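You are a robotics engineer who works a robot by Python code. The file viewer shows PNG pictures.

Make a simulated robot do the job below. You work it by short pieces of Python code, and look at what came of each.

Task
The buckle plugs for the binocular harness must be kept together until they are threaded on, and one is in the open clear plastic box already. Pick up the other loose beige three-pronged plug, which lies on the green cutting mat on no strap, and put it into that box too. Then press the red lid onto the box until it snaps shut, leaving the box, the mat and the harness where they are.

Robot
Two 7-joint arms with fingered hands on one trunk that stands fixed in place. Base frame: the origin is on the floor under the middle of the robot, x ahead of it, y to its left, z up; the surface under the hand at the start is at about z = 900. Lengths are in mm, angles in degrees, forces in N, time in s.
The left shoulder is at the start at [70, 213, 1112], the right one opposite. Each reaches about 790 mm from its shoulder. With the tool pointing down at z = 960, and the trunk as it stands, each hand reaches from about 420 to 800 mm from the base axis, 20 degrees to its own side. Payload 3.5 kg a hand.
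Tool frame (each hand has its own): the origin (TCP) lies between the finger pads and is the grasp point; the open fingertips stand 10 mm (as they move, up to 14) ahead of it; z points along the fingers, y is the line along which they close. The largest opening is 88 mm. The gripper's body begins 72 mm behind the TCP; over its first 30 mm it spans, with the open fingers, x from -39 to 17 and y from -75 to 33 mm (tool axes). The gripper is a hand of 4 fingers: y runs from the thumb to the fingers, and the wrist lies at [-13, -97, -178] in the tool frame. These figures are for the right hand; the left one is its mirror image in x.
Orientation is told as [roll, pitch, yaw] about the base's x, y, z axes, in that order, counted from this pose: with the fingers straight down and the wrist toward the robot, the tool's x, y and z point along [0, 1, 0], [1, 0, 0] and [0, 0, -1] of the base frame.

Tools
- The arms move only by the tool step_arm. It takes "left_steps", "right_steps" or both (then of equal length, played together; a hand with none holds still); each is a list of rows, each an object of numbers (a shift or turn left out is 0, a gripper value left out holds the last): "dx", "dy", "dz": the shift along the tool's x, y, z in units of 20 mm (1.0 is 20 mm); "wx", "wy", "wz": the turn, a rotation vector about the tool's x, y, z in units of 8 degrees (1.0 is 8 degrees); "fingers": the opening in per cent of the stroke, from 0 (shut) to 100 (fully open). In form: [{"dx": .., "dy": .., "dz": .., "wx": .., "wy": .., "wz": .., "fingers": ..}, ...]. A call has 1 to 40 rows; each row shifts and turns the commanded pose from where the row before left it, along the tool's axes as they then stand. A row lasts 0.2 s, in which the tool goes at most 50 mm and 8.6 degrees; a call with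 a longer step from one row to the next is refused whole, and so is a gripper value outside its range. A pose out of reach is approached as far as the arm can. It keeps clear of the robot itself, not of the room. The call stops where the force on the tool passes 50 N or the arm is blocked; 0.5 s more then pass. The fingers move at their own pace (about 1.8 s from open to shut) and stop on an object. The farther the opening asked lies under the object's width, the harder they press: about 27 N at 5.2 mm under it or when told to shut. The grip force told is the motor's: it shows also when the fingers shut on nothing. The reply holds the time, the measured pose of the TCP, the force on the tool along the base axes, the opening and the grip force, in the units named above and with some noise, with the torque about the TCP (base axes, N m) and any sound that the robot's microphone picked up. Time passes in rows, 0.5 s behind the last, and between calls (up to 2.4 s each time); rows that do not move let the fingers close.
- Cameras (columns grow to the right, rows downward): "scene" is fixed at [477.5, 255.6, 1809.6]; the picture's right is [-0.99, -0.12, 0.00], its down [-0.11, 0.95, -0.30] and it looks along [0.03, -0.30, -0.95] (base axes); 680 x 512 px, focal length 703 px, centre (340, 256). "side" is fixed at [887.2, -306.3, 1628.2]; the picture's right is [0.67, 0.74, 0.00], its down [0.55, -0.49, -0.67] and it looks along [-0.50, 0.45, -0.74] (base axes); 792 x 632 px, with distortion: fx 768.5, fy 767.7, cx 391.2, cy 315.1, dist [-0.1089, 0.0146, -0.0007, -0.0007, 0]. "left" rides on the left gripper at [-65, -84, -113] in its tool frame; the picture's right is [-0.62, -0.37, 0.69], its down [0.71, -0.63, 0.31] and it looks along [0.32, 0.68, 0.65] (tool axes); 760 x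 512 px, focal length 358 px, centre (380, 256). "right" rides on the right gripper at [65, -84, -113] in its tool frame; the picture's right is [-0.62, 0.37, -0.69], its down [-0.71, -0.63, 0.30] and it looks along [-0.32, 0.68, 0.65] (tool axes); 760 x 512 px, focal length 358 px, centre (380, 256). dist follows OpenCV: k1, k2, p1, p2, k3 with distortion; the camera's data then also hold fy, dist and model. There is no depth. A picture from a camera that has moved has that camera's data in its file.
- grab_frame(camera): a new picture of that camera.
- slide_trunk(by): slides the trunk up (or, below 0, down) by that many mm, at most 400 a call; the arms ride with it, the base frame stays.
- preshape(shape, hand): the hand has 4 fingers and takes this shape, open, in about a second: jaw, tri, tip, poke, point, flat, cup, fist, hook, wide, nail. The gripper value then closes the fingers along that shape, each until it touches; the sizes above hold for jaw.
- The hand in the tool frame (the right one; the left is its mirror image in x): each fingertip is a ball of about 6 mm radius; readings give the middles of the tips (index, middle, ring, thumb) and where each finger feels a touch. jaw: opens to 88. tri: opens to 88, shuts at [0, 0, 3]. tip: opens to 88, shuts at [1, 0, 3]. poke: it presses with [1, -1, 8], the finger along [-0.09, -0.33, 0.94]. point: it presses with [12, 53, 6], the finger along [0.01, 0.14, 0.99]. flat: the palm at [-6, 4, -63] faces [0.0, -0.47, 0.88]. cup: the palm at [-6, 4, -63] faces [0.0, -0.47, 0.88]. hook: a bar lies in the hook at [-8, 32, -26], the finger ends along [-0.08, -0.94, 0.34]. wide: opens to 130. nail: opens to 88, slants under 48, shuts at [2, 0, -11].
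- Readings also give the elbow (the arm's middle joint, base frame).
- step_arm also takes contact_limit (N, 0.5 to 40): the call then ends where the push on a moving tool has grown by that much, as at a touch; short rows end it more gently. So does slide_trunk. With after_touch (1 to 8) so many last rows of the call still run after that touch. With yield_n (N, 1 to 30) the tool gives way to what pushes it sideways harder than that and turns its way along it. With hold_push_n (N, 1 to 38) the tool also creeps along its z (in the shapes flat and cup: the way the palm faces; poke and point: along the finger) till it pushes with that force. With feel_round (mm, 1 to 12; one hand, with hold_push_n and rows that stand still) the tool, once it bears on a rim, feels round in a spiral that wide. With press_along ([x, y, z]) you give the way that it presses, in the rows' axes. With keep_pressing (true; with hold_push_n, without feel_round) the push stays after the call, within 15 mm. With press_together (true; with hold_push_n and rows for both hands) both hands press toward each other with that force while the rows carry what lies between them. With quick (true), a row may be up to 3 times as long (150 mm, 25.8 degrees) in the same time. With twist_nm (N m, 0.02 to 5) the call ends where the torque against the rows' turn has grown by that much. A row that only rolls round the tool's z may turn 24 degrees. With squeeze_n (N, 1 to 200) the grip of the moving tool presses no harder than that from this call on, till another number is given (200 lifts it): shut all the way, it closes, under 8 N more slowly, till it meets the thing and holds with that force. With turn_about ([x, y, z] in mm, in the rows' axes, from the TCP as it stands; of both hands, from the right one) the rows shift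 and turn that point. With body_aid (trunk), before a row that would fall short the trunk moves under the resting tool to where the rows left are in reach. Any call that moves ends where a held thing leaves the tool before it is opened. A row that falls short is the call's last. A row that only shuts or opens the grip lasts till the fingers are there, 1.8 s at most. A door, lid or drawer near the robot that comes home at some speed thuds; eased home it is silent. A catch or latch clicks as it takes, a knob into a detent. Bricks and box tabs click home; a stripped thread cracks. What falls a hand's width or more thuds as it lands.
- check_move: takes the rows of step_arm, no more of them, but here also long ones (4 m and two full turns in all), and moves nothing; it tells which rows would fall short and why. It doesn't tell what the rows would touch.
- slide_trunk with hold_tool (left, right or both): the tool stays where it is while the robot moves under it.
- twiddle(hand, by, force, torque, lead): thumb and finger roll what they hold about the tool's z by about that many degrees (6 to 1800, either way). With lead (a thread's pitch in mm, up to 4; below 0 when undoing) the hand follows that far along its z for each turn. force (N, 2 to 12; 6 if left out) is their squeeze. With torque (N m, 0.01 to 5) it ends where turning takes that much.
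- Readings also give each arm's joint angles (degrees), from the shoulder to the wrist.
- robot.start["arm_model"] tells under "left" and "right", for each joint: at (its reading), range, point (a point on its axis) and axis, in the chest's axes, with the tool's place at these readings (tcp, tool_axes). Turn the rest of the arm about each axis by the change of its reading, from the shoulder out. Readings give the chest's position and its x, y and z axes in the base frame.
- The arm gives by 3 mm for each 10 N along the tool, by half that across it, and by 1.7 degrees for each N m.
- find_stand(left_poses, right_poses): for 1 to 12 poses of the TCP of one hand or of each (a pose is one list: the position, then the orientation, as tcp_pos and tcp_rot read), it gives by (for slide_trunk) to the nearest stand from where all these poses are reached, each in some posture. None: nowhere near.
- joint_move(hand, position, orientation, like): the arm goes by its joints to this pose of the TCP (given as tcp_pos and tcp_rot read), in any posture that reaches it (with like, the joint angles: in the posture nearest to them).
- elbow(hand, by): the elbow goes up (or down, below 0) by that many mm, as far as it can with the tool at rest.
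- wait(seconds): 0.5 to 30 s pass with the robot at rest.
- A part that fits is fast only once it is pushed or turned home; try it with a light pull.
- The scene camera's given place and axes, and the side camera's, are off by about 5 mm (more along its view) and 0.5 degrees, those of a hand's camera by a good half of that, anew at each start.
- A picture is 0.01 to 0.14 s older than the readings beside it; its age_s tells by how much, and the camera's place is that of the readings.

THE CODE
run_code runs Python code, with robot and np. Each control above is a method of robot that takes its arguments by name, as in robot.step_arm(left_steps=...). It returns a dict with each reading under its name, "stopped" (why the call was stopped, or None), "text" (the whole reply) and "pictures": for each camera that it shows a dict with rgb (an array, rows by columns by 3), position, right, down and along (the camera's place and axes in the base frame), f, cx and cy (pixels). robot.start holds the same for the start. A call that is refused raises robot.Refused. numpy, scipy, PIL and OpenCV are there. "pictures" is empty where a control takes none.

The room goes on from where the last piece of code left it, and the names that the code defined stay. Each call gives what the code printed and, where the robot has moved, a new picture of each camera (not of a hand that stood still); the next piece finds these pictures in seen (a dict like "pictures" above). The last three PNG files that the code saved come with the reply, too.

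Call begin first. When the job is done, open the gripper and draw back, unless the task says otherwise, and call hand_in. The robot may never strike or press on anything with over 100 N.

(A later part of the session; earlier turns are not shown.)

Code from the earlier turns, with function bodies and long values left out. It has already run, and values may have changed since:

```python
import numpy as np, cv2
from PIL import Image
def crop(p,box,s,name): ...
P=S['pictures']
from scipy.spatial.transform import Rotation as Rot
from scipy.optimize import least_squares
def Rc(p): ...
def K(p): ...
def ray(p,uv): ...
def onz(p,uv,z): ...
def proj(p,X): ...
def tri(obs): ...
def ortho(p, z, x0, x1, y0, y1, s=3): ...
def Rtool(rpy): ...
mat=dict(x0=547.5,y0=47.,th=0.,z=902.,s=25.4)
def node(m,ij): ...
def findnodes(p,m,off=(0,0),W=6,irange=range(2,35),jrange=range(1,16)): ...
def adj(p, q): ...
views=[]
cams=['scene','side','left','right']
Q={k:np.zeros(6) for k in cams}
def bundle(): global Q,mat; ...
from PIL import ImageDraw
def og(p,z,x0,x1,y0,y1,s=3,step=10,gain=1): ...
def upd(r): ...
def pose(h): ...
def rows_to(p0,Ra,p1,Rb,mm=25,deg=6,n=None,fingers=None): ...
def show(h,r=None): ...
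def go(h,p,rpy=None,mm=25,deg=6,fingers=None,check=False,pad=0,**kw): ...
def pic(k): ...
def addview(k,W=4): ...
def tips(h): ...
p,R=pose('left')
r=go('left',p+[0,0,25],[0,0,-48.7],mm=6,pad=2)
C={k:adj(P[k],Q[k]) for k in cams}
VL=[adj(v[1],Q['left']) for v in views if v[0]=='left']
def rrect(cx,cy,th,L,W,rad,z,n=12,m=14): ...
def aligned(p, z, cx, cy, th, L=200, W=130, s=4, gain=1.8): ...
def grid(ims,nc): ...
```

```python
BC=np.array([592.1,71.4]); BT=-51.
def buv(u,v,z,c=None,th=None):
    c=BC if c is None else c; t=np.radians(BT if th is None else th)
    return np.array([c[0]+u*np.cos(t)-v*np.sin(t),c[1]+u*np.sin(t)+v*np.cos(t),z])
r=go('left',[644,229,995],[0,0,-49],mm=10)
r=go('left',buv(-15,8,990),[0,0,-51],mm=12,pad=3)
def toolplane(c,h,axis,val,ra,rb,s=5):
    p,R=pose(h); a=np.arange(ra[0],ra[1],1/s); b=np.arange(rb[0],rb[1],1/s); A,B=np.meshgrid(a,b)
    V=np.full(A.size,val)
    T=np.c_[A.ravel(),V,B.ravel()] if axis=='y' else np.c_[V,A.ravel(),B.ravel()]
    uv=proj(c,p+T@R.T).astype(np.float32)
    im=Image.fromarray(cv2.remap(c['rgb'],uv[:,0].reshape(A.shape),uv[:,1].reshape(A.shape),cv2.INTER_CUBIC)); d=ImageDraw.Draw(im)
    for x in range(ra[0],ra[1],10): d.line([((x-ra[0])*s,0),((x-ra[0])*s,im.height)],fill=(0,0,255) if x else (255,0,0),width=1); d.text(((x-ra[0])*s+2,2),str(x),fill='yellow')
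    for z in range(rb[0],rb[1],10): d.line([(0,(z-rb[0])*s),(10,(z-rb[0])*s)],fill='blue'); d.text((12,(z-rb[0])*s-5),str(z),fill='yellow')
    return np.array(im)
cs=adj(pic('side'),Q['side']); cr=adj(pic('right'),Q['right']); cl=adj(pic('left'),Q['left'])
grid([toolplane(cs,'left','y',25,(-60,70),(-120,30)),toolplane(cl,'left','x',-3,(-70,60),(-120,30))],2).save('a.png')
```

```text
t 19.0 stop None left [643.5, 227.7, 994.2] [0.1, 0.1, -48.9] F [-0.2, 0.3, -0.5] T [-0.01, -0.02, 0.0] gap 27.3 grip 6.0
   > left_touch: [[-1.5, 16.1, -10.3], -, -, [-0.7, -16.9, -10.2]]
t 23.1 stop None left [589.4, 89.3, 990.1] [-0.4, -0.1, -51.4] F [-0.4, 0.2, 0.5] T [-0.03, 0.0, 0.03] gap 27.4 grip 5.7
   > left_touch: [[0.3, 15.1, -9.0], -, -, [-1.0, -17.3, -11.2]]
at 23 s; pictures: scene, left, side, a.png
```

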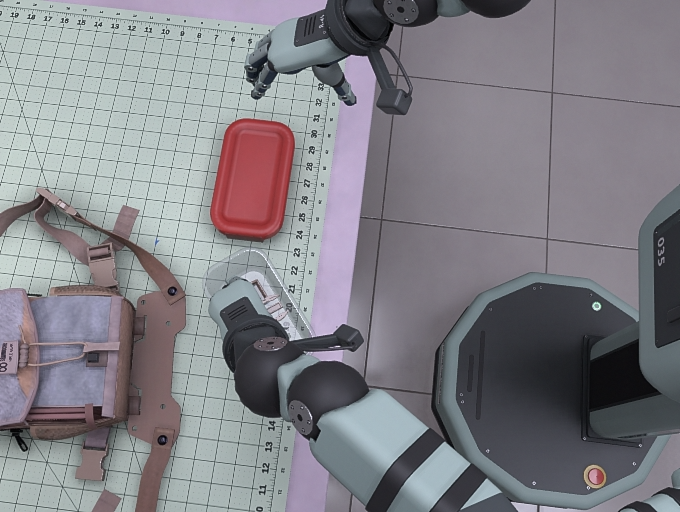

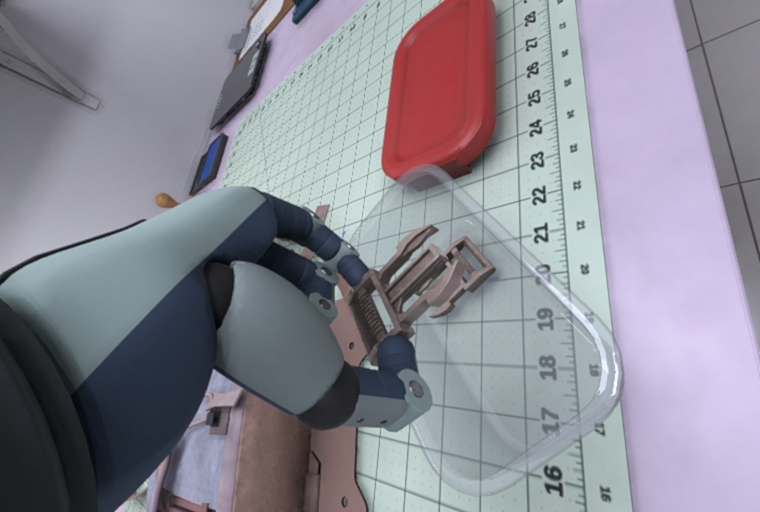

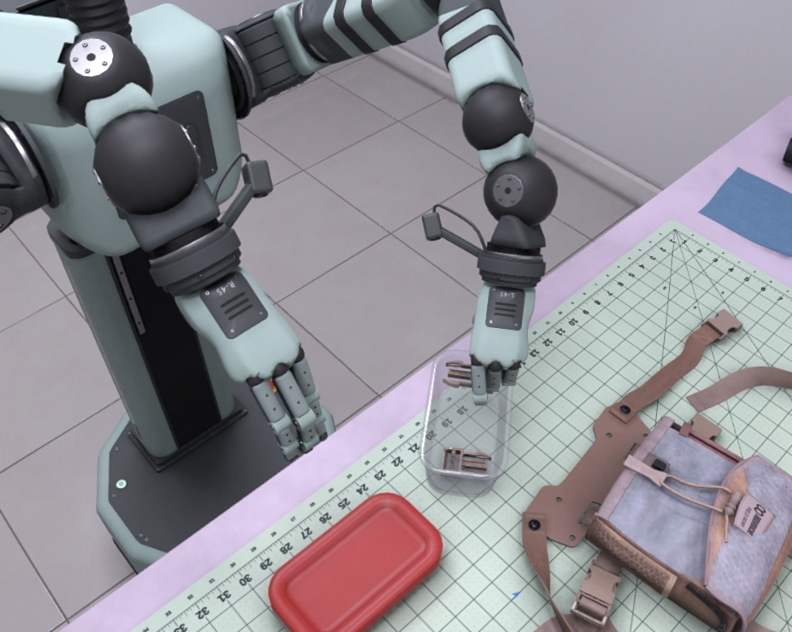

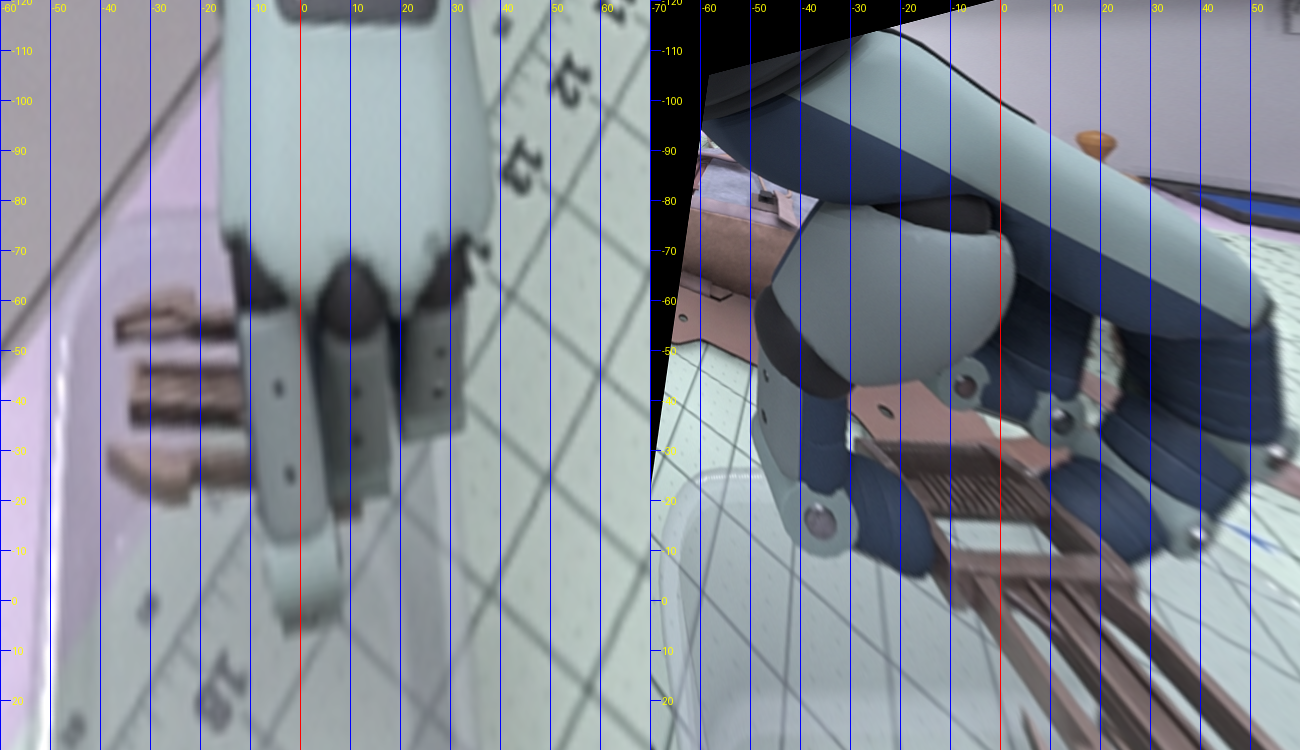

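```python
ua=buv(1,0,0)-buv(0,0,0)
Rp=Rot.from_rotvec(ua*np.radians(10)).as_matrix()@Rtool([0,0,-63])
pin=np.array([0,-1,-10.])
def tgt(u,v,z): return buv(u,v,z)-Rp@pin
go('left',tgt(-13,9,915),Rp,check=True)
r=go('left',tgt(-13,9,985),Rp,mm=8,deg=3,pad=2)
r=go('left',tgt(-13,9,945),Rp,mm=6,contact_limit=2.5,pad=2)
def touv(X):
    t=np.radians(BT); d=np.atleast_2d(X)[:,:2]-BC
    return np.c_[d@[np.cos(t),np.sin(t)],d@[-np.sin(t),np.cos(t)],np.atleast_2d(X)[:,2]]
print(touv(tips('left')))
ps=pic('side'); crop(ps,(400,300,560,510),5,'a.png')
```

```text
every row is in reach
left fingertips at the last pose, as now bent (base frame): [[599.0, 69.0, 915.0], [591.0, 87.0, 956.0], [602.0, 95.0, 964.0], [580.0, 106.0, 918.0]]
t 24.9 stop None left [593.4, 86.9, 975.0] [10.0, 1.8, -62.7] F [0.4, 0.0, -0.3] T [-0.02, -0.01, 0.0] gap 27.4 grip 5.9
   > left_touch: [[-0.5, 15.1, -9.3], -, -, [-0.8, -17.8, -10.8]]
t 27.0 stop None left [592.1, 86.9, 936.0] [9.9, 1.8, -62.6] F [1.1, 0.0, -0.2] T [-0.03, 0.04, 0.01] gap 27.4 grip 6.1
   > left_touch: [[-0.5, 14.9, -8.6], -, -, [-1.2, -17.7, -11.5]]
[[  6.6   3.6 945.6]
 [-12.6   8.3 985.1]
 [-11.4  20.7 993.9]
 [-33.9  11.7 947.1]]
at 27 s; pictures: scene, left, side, a.png
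```

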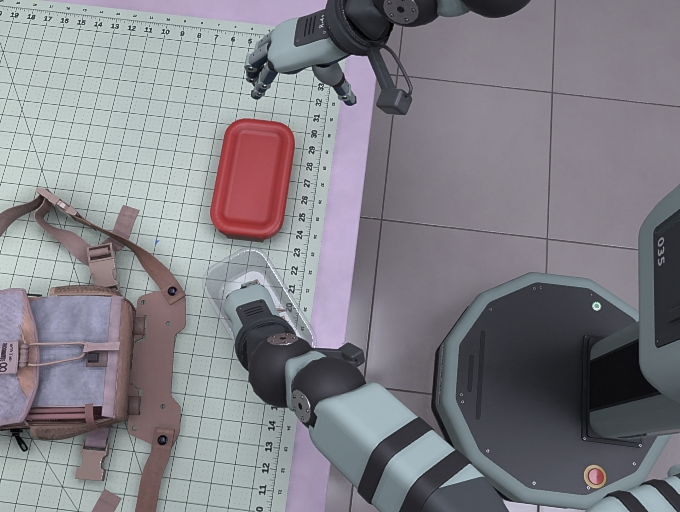

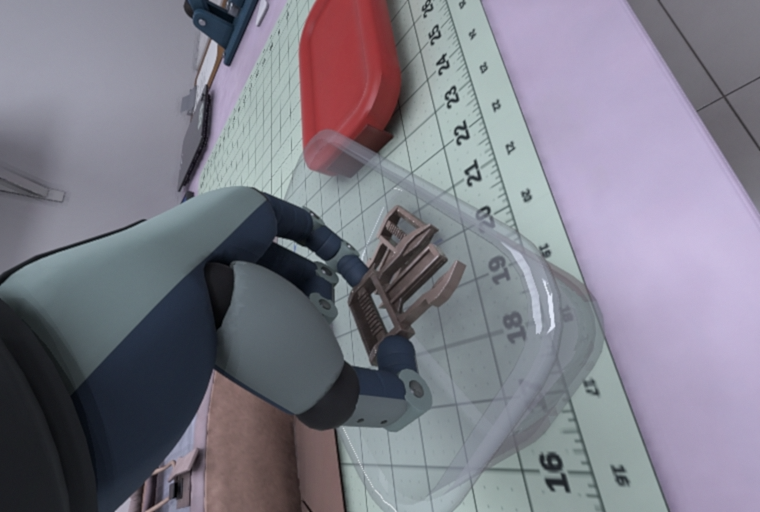

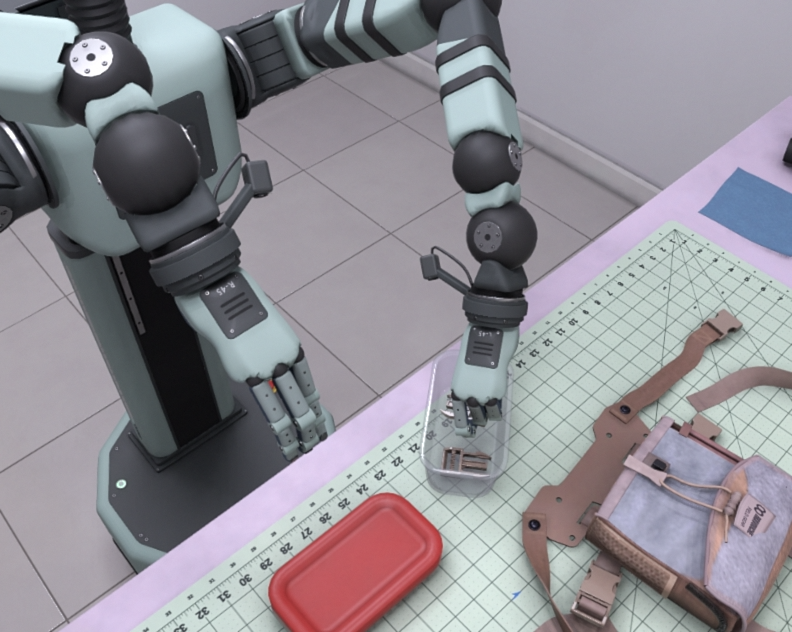

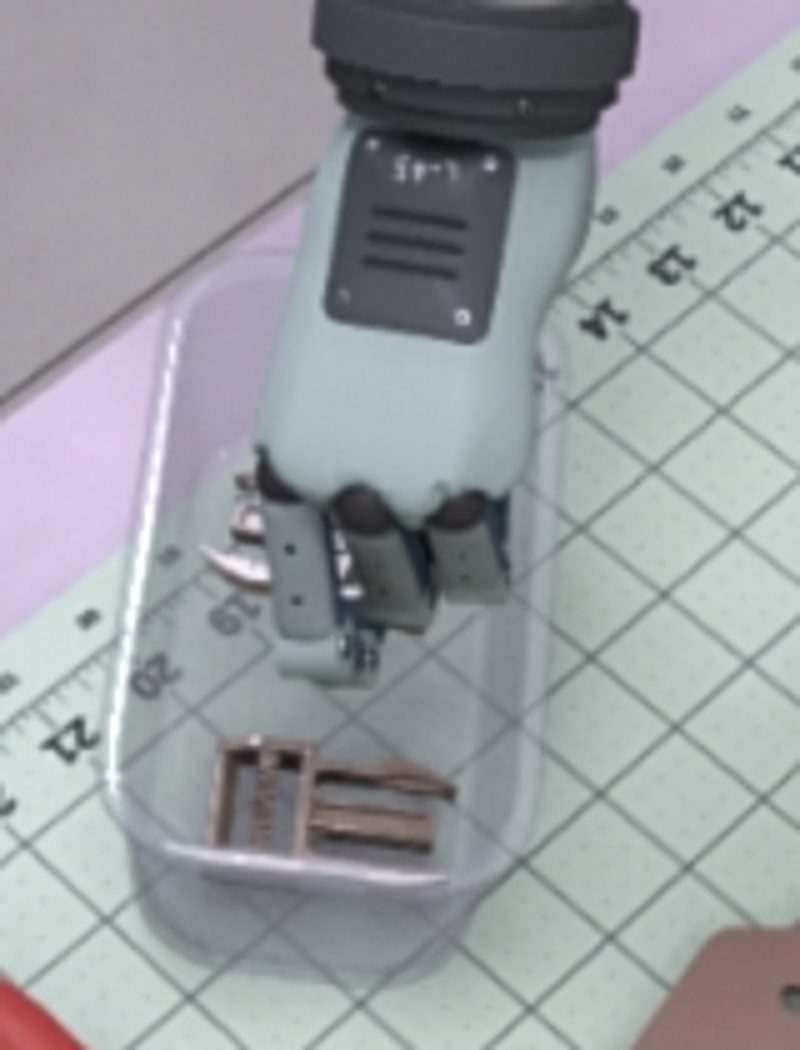

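```python
r=go('left',tgt(-13,11,928),Rp,mm=4,contact_limit=2.5,pad=1)
r=go('left',tgt(-13,11,917),Rp,mm=1.5,contact_limit=2,pad=2)
print(touv(tips('left')))
ps=pic('side'); crop(ps,(400,300,560,510),5,'a.png')
```

```text
t 28.6 stop None left [593.1, 90.8, 918.9] [9.6, 2.6, -62.7] F [-1.1, 0.1, 0.3] T [-0.01, -0.03, 0.04] gap 27.4 grip 6.3
   > left_touch: [[-0.3, 15.1, -9.1], -, -, [-1.3, -17.8, -11.1]]
t 31.0 stop None left [595.0, 88.0, 906.3] [9.9, 2.2, -63.2] F [-1.1, 0.2, 0.7] T [-0.02, 0.0, -0.01] gap 27.4 grip 5.9
   > left_touch: [[0.2, 14.8, -8.5], -, [31.5, 13.0, -29.1], [-0.7, -18.8, -11.5]]
[[  7.6   6.3 915.8]
 [-11.3  11.2 955.4]
 [ -9.9  23.5 964.2]
 [-32.8  14.9 917.6]]
at 31 s; pictures: scene, left, side, a.png
```

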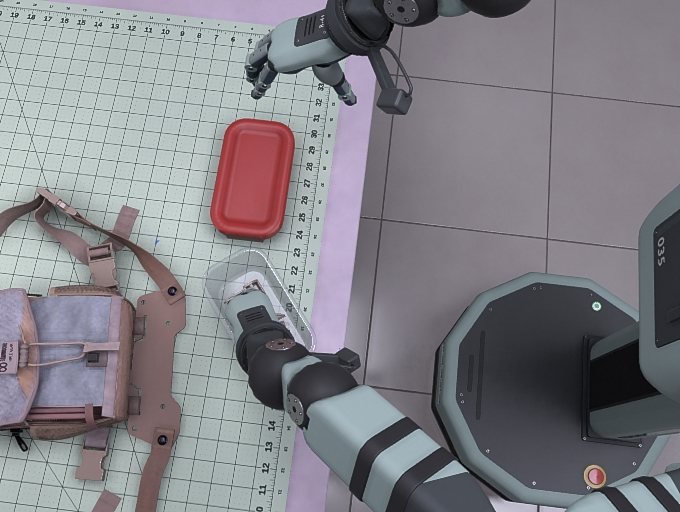

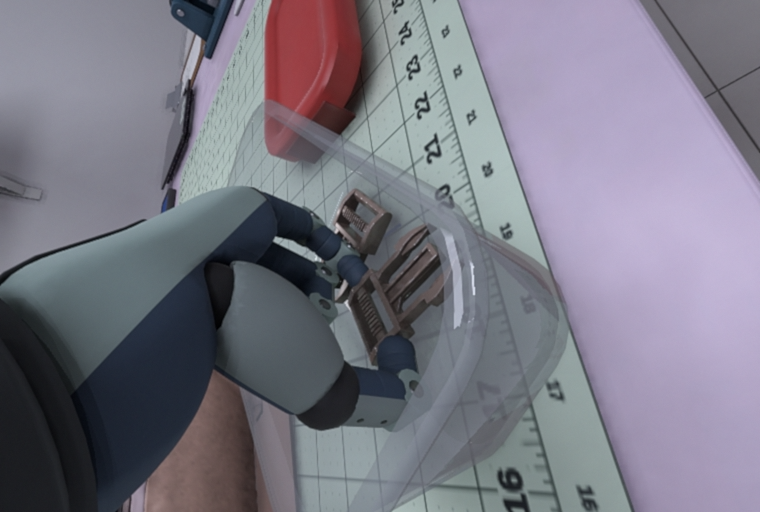

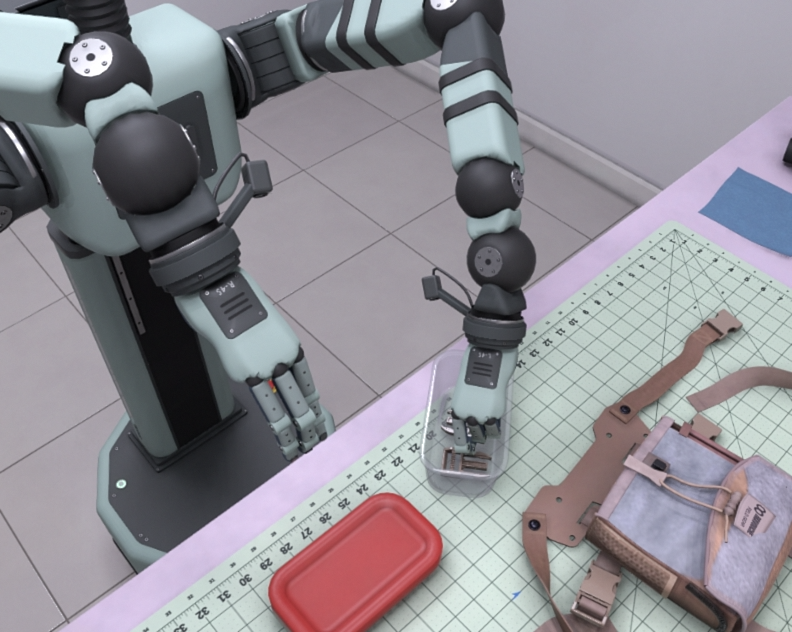

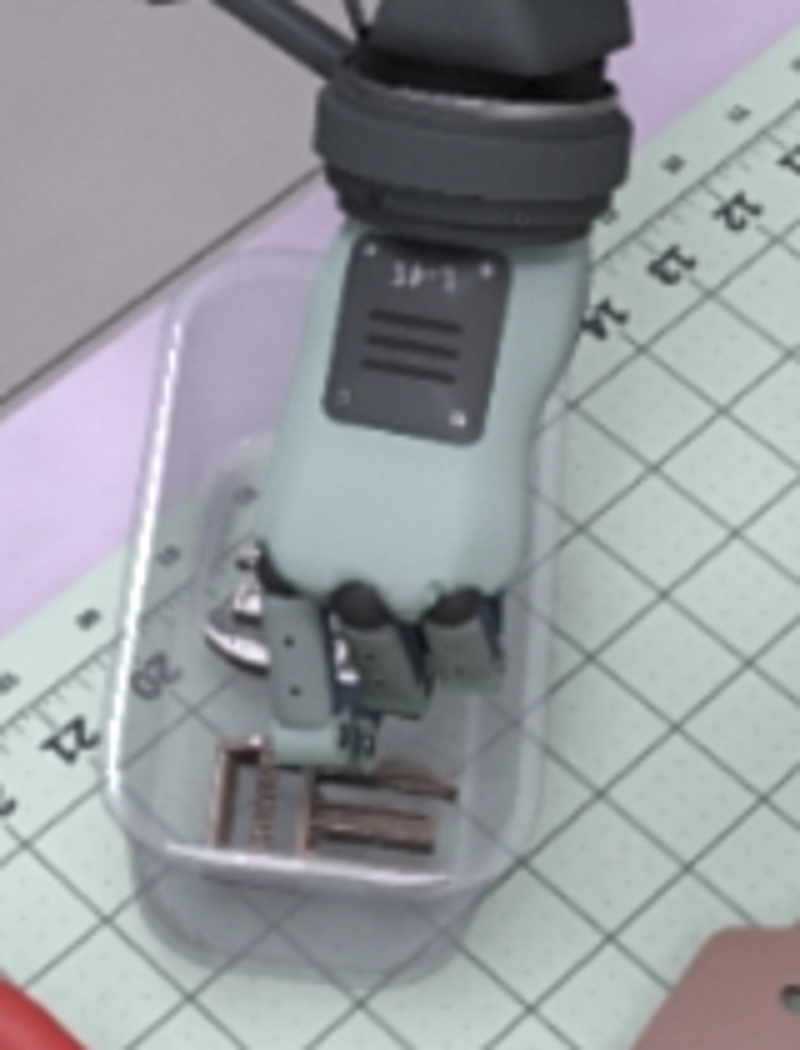

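```python
r=upd(robot.step_arm(left_steps=[{'fingers':45},{'dz':0},{'dz':0}])); show('left',r)
r=go('left',tgt(-13,8,930),Rp,mm=4,pad=1)
r=go('left',tgt(-13,7,1000),Rp,mm=10,pad=2)
```

```text
t 32.6 stop None left [595.1, 88.1, 906.3] [9.9, 2.2, -63.2] F [0.2, -0.3, 0.1] T [0.03, -0.02, 0.03] gap 41.6 grip 0.0
t 34.0 stop None left [592.2, 85.9, 919.4] [9.7, 2.0, -62.7] F [0.2, 0.7, 0.5] T [0.05, 0.02, 0.02] gap 41.7 grip 0.0
t 36.2 stop None left [590.4, 86.6, 991.7] [9.7, 2.0, -62.7] F [-0.2, -0.3, 0.5] T [0.01, -0.01, -0.01] gap 41.7 grip 0.0
at 36 s; pictures: scene, left, side
```

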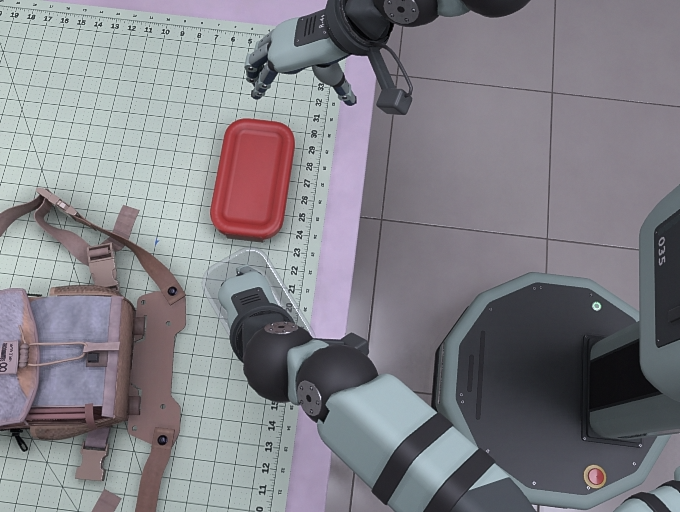

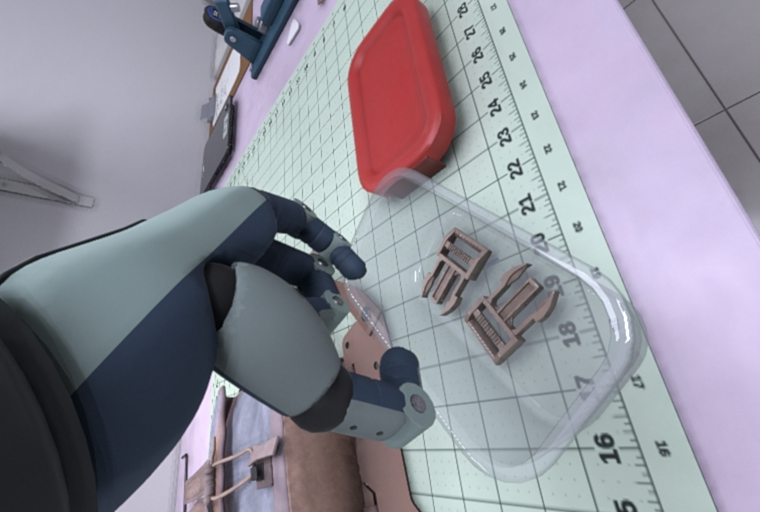

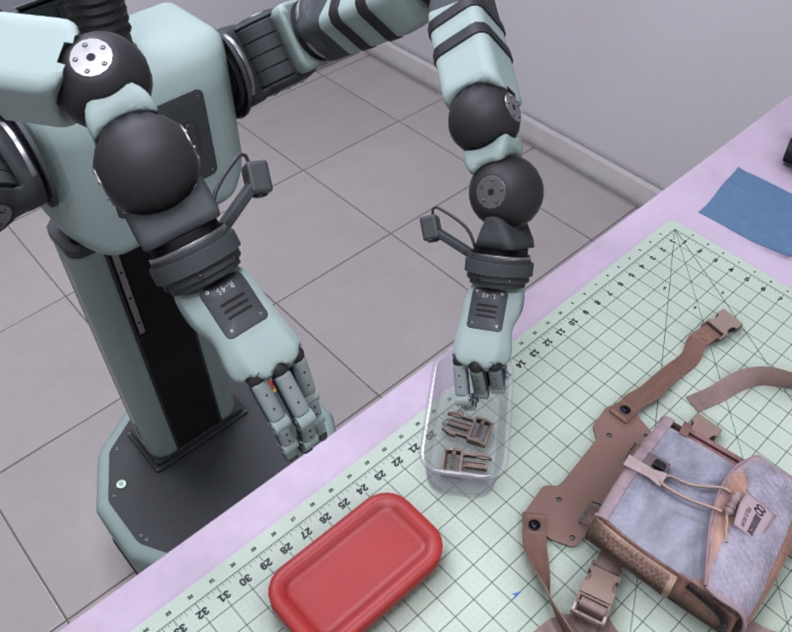

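```python
crop(seen['left'],(320,0,480,220),5,'a.png')
r=go('left',[520,240,1060],[0,0,-30],mm=20,pad=3); pl=addview('left')
r=upd(robot.preshape(shape='wide',hand='right')); print(r['right_fingertips'],r['right_finger_gap'])
r=go('right',[600,-150,1060],[0,0,10],mm=20,pad=3); pr=addview('right')
r=go('right',[632,-122,990],[0,0,0],mm=15,pad=3); pr=addview('right'); print(r['right_fingertips'],r['right_finger_gap'],r['right_joint angles'])
bundle()
```

```text
t 39.1 stop None left [519.2, 242.2, 1059.5] [-0.1, -0.1, -30.4] F [-0.2, -0.2, -0.3] T [0.03, -0.03, 0.0] gap 41.7 grip 0.1
nodes 65
[[4.9, 69.0, -11.2], [-8.6, 70.0, -10.2], [-22.4, 68.1, -11.4], [0.0, -70.7, -12.1]] 127.5
t 42.7 stop None right [598.8, -151.0, 1061.8] [0.0, -0.2, 10.0] F [-0.7, 0.5, 1.0] T [0.01, -0.01, -0.06] gap 129.4 grip 0.0
nodes 103
t 44.6 stop None right [631.3, -121.3, 989.5] [-0.2, 0.1, 0.0] F [0.2, 0.6, -0.4] T [-0.01, 0.03, -0.02] gap 129.4 grip 0.0
nodes 61
[[5.3, 69.3, -11.5], [-9.5, 70.7, -10.8], [-23.6, 71.4, -14.9], [1.4, -71.5, -12.4]] 129.4 [132.1, 10.4, 37.2, 82.6, 38.8, -10.7, -15.2]
scene 161 0.03 [ 0. -0.]
side 87 0.04 [ 0. -0.]
left 90 0.25 [0.3 0. ]
right 91 0.11 [ 0.1 -0.2]
left 91 0.32 [-0.4  0.1]
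left 62 0.24 [ 0.3 -0.1]
left 41 0.67 [0.2 0.2]
left 25 0.4 [ 0.1 -0.1]
left 65 0.32 [-0.5 -0.1]
right 103 0.19 [-0.3  0.2]
right 61 0.15 [ 0.2 -0.1]
{'x0': 548.2772, 'y0': 48.0016, 'th': 0.0046, 'z': 902.4114, 's': 25.4882}
scene [0.75, -2.19, 4.79, -0.02, 0.44, -0.54]
side [1.84, 1.41, -2.52, 0.06, 0.04, 0.15]
left [1.61, 2.37, 1.38, 0.0, -0.32, -0.3]
right [2.78, 0.11, 5.58, 0.28, -0.25, -0.0]
at 45 s; pictures: scene, right, left, side, a.png
```

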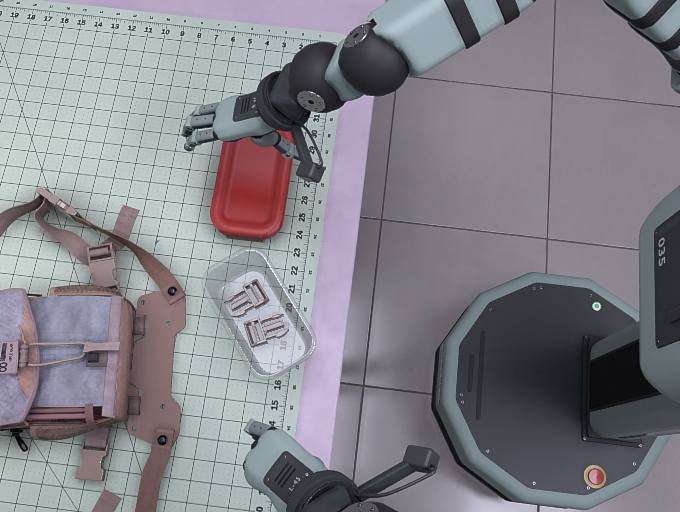

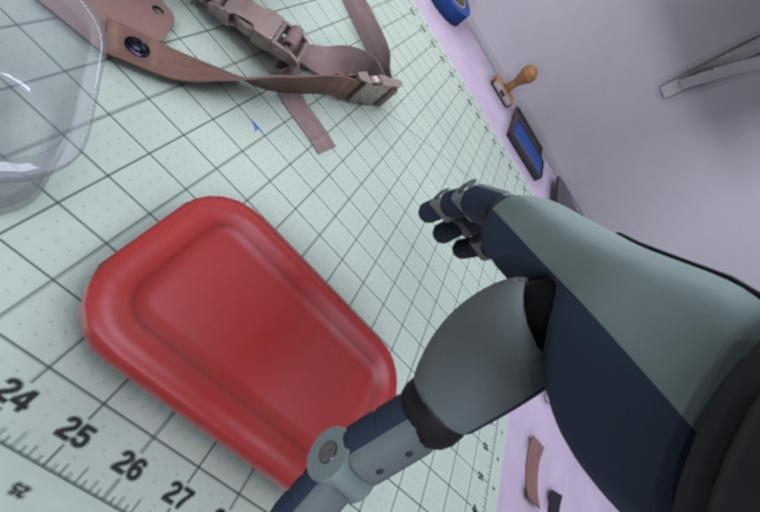

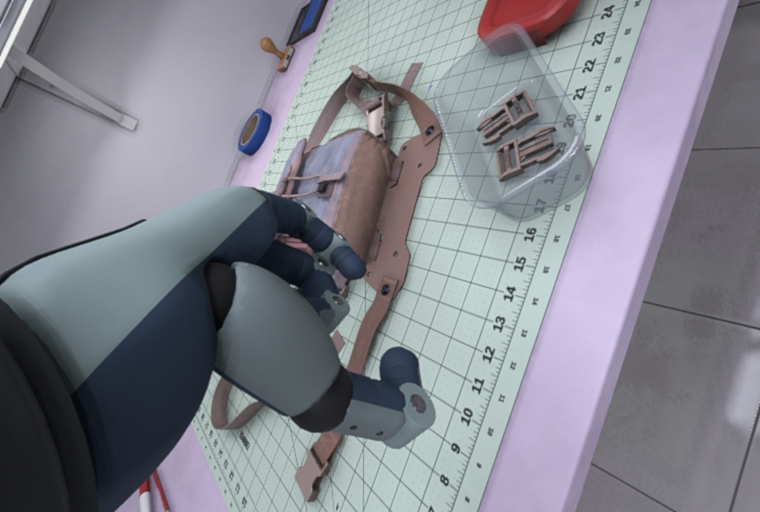

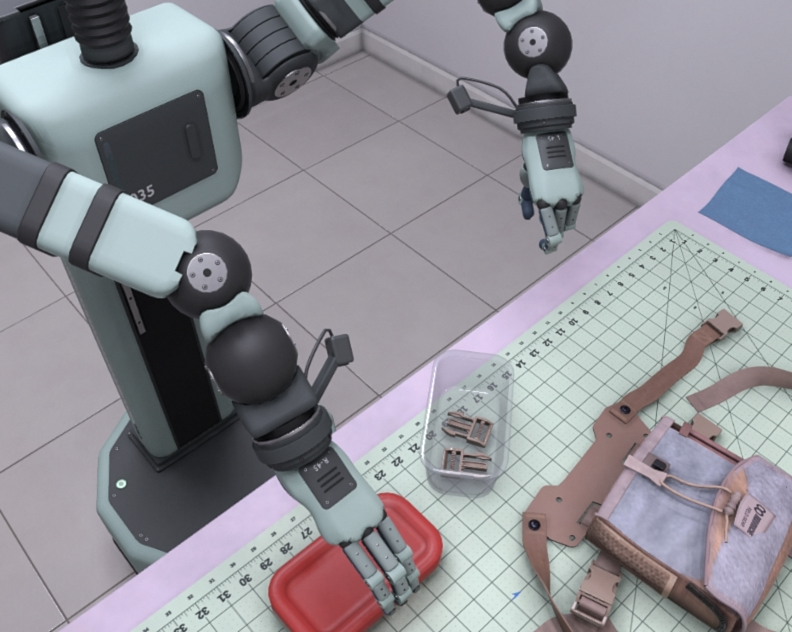

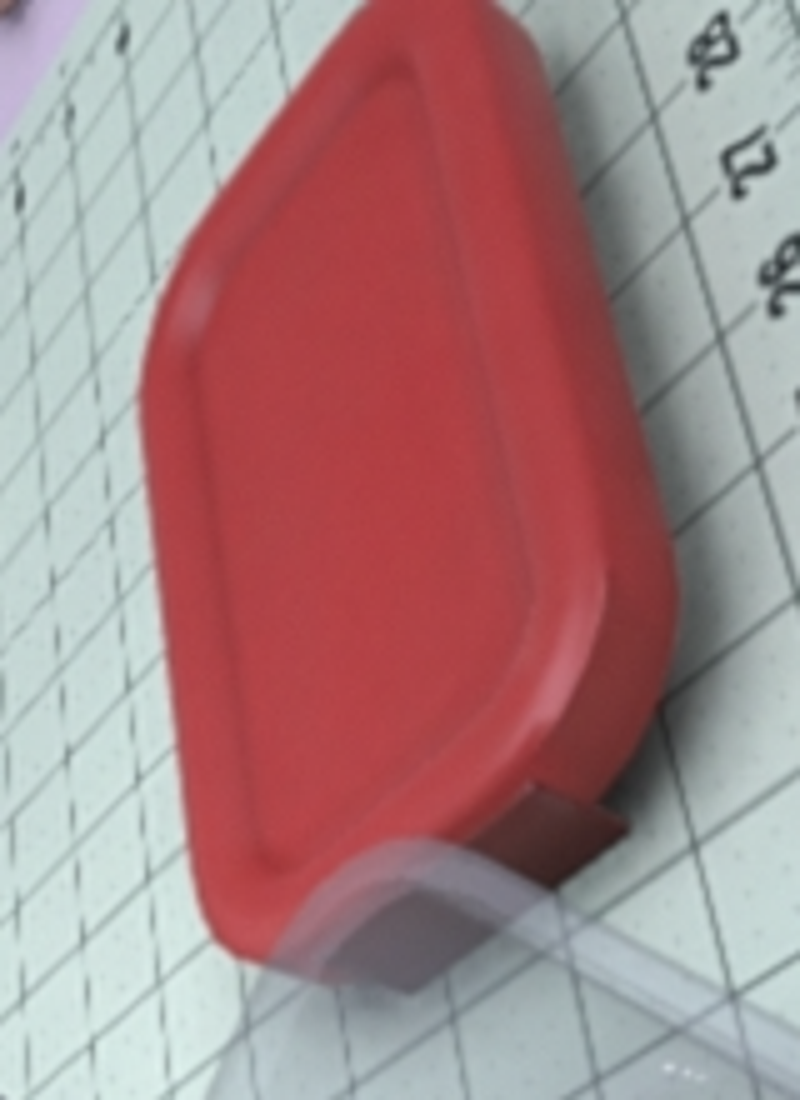

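```python
M=dict(x0=548.2,y0=48.,th=0.,z=902.3,s=25.4)
def loc(k,p,verbose=True):
    c=adj(p,Q[k])
    for W,m in ((6,mat),(3,M)):
        n=findnodes(c,m,W=W)
        if len(n)<6: print('few nodes',k,len(n)); return c
        c0=c
        f=lambda q: np.r_[(proj(adj(c0,q),node(M,n[:,:2]))-n[:,2:]).ravel()/0.1,q/np.array([4,4,4,.6,.6,.6])]
        s=least_squares(f,np.zeros(6),loss='soft_l1'); c=adj(c0,s.x)
    if verbose: print(k,len(n),'res',np.round(np.median(abs(s.fun[:-6]))*.1,3),'dpos',c['position']-adj(p,Q[k])['position'])
    return c
VV=[(v[0],loc(v[0],v[1])) for v in views]
from scipy.spatial import ConvexHull
from scipy.ndimage import map_coordinates
def redness(c):
    a=c['rgb'].astype(float); return a[...,0]-a[...,1]
def lidpts(g,ps):
    # g: L,W,r,h(skirt height),re(edge radius) ; ps: x,y,z(top),th,tiltu,tiltv
    L,W,r,h,re=g; out=[]
    for ins,dz in [(0,-h)]+[(re*(1-np.cos(a)),-re+re*np.sin(a)) for a in np.linspace(0,np.pi/2,5)]:
        out.append(rrect(0,0,0,L-2*ins,W-2*ins,r-ins,dz,n=10,m=0)[0])
    X=np.vstack(out)
    R=Rot.from_euler('ZXY',[ps[3],ps[4],ps[5]],degrees=True).as_matrix()
    return X@R.T+ps[:3]
def hullpoly(c,X):
    uv=proj(c,X); return uv[ConvexHull(uv).vertices]
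def edgepts(c,poly,rng=6,step=4):
    a=c['rgb'].astype(float); Gc=a[...,1]; Rd=(a[...,0]-a[...,1])/(a[...,0]+a[...,1]+1); H,W=Gc.shape
    cl=np.vstack([poly,poly[:1]]); d=np.r_[0,np.cumsum(np.linalg.norm(np.diff(cl,axis=0),axis=1))]
    s=np.arange(0,d[-1],step); f=lambda s:np.c_[np.interp(s%d[-1],d,cl[:,0]),np.interp(s%d[-1],d,cl[:,1])]
    pts=f(s); tg=f(s+1.5)-f(s-1.5); tg/=np.linalg.norm(tg,axis=1)[:,None]; nr=np.c_[tg[:,1],-tg[:,0]]
    nr*=np.sign(((pts-poly.mean(0))*nr).sum(1))[:,None]
    t=np.arange(-rng-3,rng+3.01,.25); out=[]
    for p,n in zip(pts,nr):
        q=p+t[:,None]*n
        if q.min()<1 or q[:,0].max()>W-2 or q[:,1].max()>H-2: continue
        rd=map_coordinates(Rd,[q[:,1],q[:,0]],order=1); g=map_coordinates(Gc,[q[:,1],q[:,0]],order=1)
        if rd[0]<0.27 or rd[-1]>0.1: continue
        k=np.argmax(rd<0.18)
        if k<10 or k>len(t)-11: continue
        gi,go_=g[k-10],g[k+10]
        if go_-gi<35: continue
        mid=(gi+go_)/2; kk=k-10+np.argmax(g[k-10:k+11]>mid)
        out.append(p+n*(t[kk-1]+.25*(mid-g[kk-1])/(g[kk]-g[kk-1])))
    return np.array(out).reshape(-1,2)
def sdist(poly,E):
    e=np.roll(poly,-1,0)-poly; n=np.c_[e[:,1],-e[:,0]]; n/=np.linalg.norm(n,axis=1)[:,None]+1e-9
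    n*=np.sign(((poly-poly.mean(0))*n).sum(1))[:,None]
    return ((E[:,None,:]-poly[None])*n[None]).sum(2).max(1)
def fitlid(cs,g,ps,freeg=False,freetilt=True,rngs=(8,4,3),draw='a.png',wt=0.3):
    g=np.array(g,float); ps=np.array(ps,float); ps0=ps.copy()
    for rng in rngs:
        E=[edgepts(c,hullpoly(c,lidpts(g,ps)),rng) for c in cs]
        def f(x):
            gg=x[6:] if freeg else g; X=lidpts(gg,x[:6])
            r=[sdist(hullpoly(c,X),e)/0.3 for c,e in zip(cs,E) if len(e)]
            r.append((x[4:6]-ps0[4:6])*(wt if freetilt else 100))
            return np.concatenate(r)
        s=least_squares(f,np.r_[ps,g] if freeg else ps,loss='cauchy',diff_step=1e-5,x_scale=1.)
        ps=s.x[:6]; g=s.x[6:] if freeg else g
    X=lidpts(g,ps); ims=[]
    print('fit',[(len(e),round(float(np.median(abs(sdist(hullpoly(c,X),e)))),2)) for c,e in zip(cs,E) if len(e)])
    for c,e in zip(cs,E):
        po=hullpoly(c,X); lo=np.maximum(po.min(0)-15,0); hi=np.minimum(po.max(0)+15,c['rgb'].shape[1::-1]); 
        if (hi-lo).min()<10: continue
        sc=560/(hi-lo).max()
        im=cv2.warpAffine(c['rgb'],np.array([[sc,0,-lo[0]*sc],[0,sc,-lo[1]*sc]]),(560,560),flags=cv2.INTER_CUBIC)
        cv2.polylines(im,[((po-lo)*sc*16).astype(np.int32)],True,(0,0,255),1,cv2.LINE_AA,4)
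        for q in e: cv2.circle(im,tuple(((q-lo)*sc).round().astype(int).tolist()),1,(255,255,0),-1)
        ims.append(im)
    if draw: grid(ims,min(3,len(ims))).save(draw)
    return g,ps
Lseen=loc('left',{**seen['left']})
cs=[VV[i][1] for i in (0,1,3,4,9,10)]
G,LP=fitlid(cs,[171,100,28,14,4],[633,-122,922,-90,0,0],freeg=True)
print(np.round(G,2),np.round(LP,2).tolist())
```

```text
scene 179 res 0.033 dpos [ 2.1 -1.2 -2.4]
side 105 res 0.032 dpos [-2.  -0.1 -2.5]
left 108 res 0.044 dpos [ 1.2 -0.5 -0.1]
right 96 res 0.039 dpos [ 0.3  2.1 -2.4]
left 101 res 0.058 dpos [ 1.6 -0.7  0. ]
left 65 res 0.055 dpos [ 0.8 -0.6 -0.7]
left 43 res 0.059 dpos [ 1.8 -0.8 -1.6]
left 29 res 0.043 dpos [ 0.5 -0.4  0.2]
left 67 res 0.055 dpos [ 2.1 -0.4 -0.5]
right 103 res 0.038 dpos [-1.9  1.5 -0.7]
right 62 res 0.045 dpos [-0.2  1.  -1.3]
left 67 res 0.054 dpos [ 2.  -0.5 -0.5]
fit [(79, 0.11), (80, 0.1), (128, 0.14), (12, 0.29), (164, 0.17), (120, 0.56)]
[169.1  97.5  29.9  15.    0.9] [632.93, -121.17, 927.66, -90.08, -0.43, -0.05]
at 45 s; pictures: a.png
```

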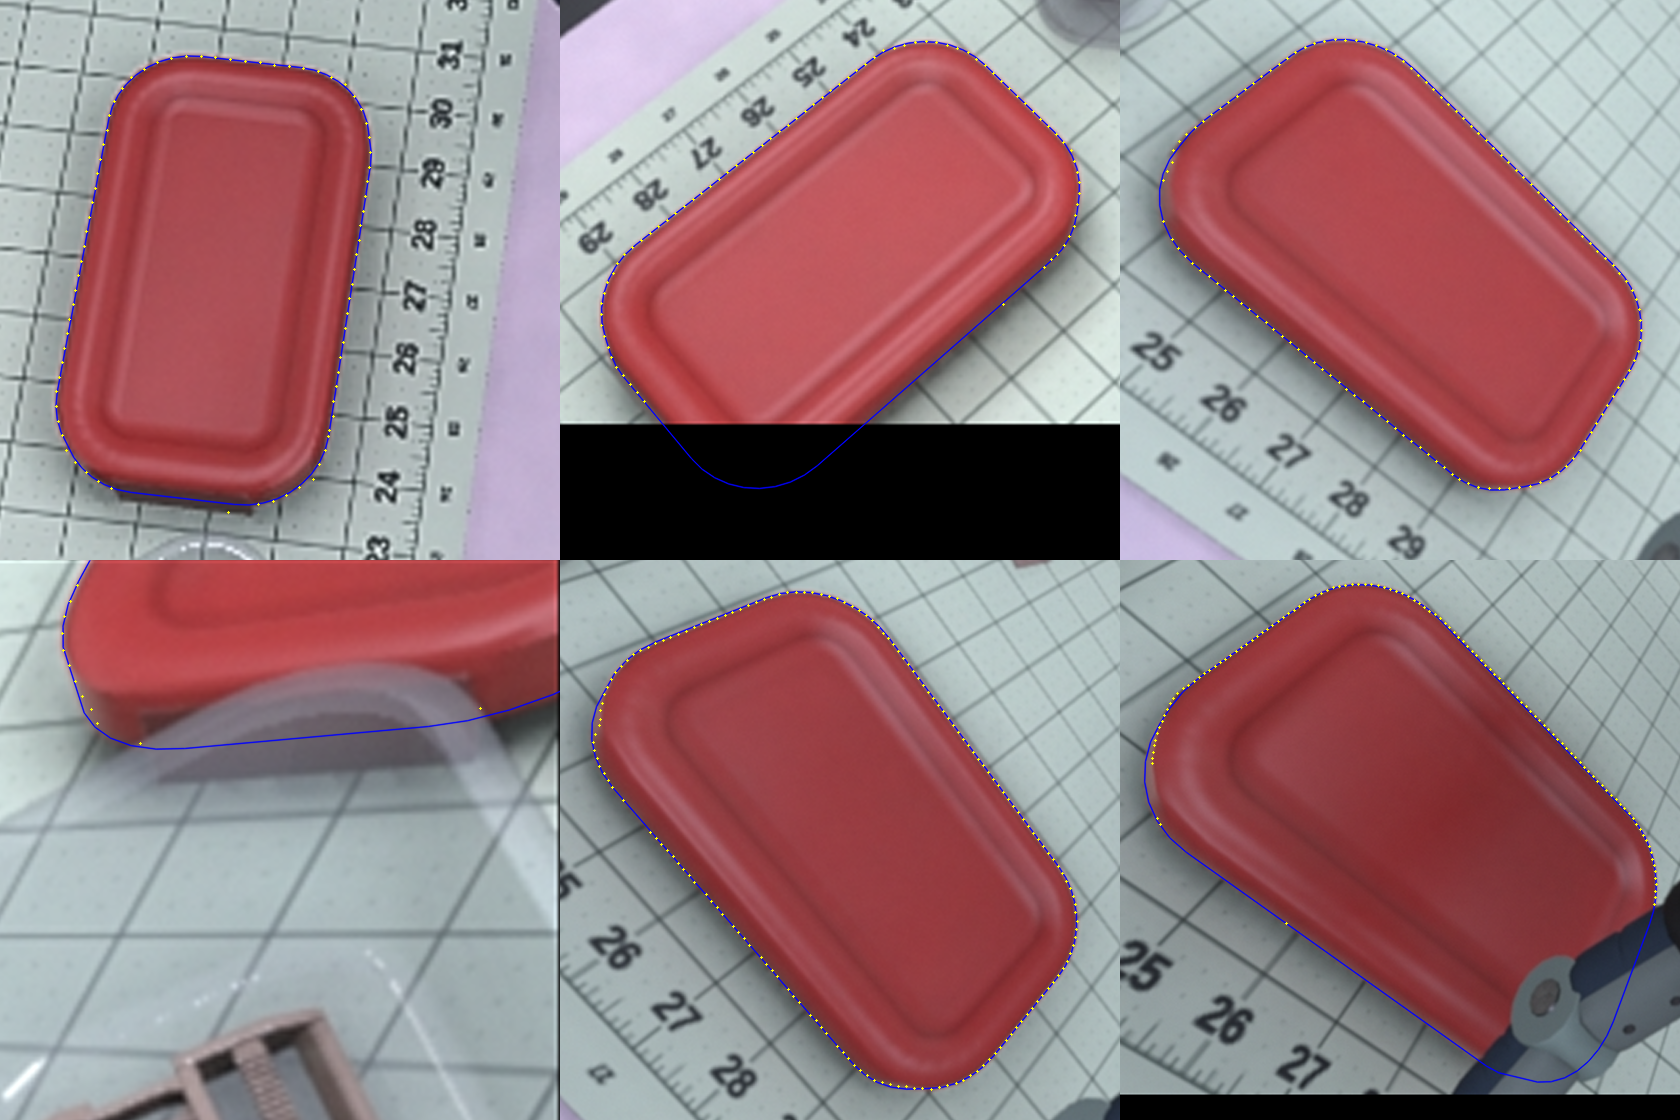

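```python
np.set_printoptions(suppress=True,precision=2,linewidth=160)
CS=VV[0][1]; CD=VV[1][1]
def fixed(k,navg=1):
    ims=[pic(k)['rgb'].astype(float) for _ in range(navg)]
    return {**(CS if k=='scene' else CD),'rgb':np.mean(ims,0).round().astype(np.uint8)}
print('tab br',tri([(VV[2][1],(742.5,79)),(CS,(262.2,241.2))]))
print('tab on mat',onz(VV[2][1],(742.5,79),902.3),onz(CS,(262.2,241.2),902.3),onz(CS,(226.2,237.2),902.3))
r=go('left',[540,200,1040],[0,0,-55],mm=20,pad=3); cl=loc('left',pic('left'))
sc=fixed('scene',3); sd=fixed('side',3)
def ov(c,z,cx,cy,th,L=163.5,W=90,rad=26,s=5):
    im=aligned(c,z,cx,cy,th,190,116,s,2.2).copy()
    pts=rrect(0,0,0,L,W,rad,0)[0]
    for q in pts: cv2.circle(im,(int(round((q[0]+95)*s-.5)),int(round((58-q[1])*s-.5))),1,(255,0,0),-1)
    return im
grid([ov(c,960.5,592.6,71.4,-51) for c in [sc,sd,cl,Lseen]],2).save('a.png')
```

```text
tab br (array([609.29, -37.97, 901.77]), [array([-0.1,  0.1]), array([ 0. , -0.1])])
tab on mat [608.97 -37.77 902.3 ] [609.26 -37.71 902.3 ] [658.32 -37.38 902.3 ]
t 46.3 stop None left [540.4, 199.7, 1039.2] [0.2, 0.2, -54.9] F [-1.0, -0.3, 0.3] T [0.05, -0.02, -0.01] gap 41.7 grip 0.1
left 61 res 0.052 dpos [ 1.12 -0.87  0.23]
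at 46 s; pictures: scene, left, side, a.png
```

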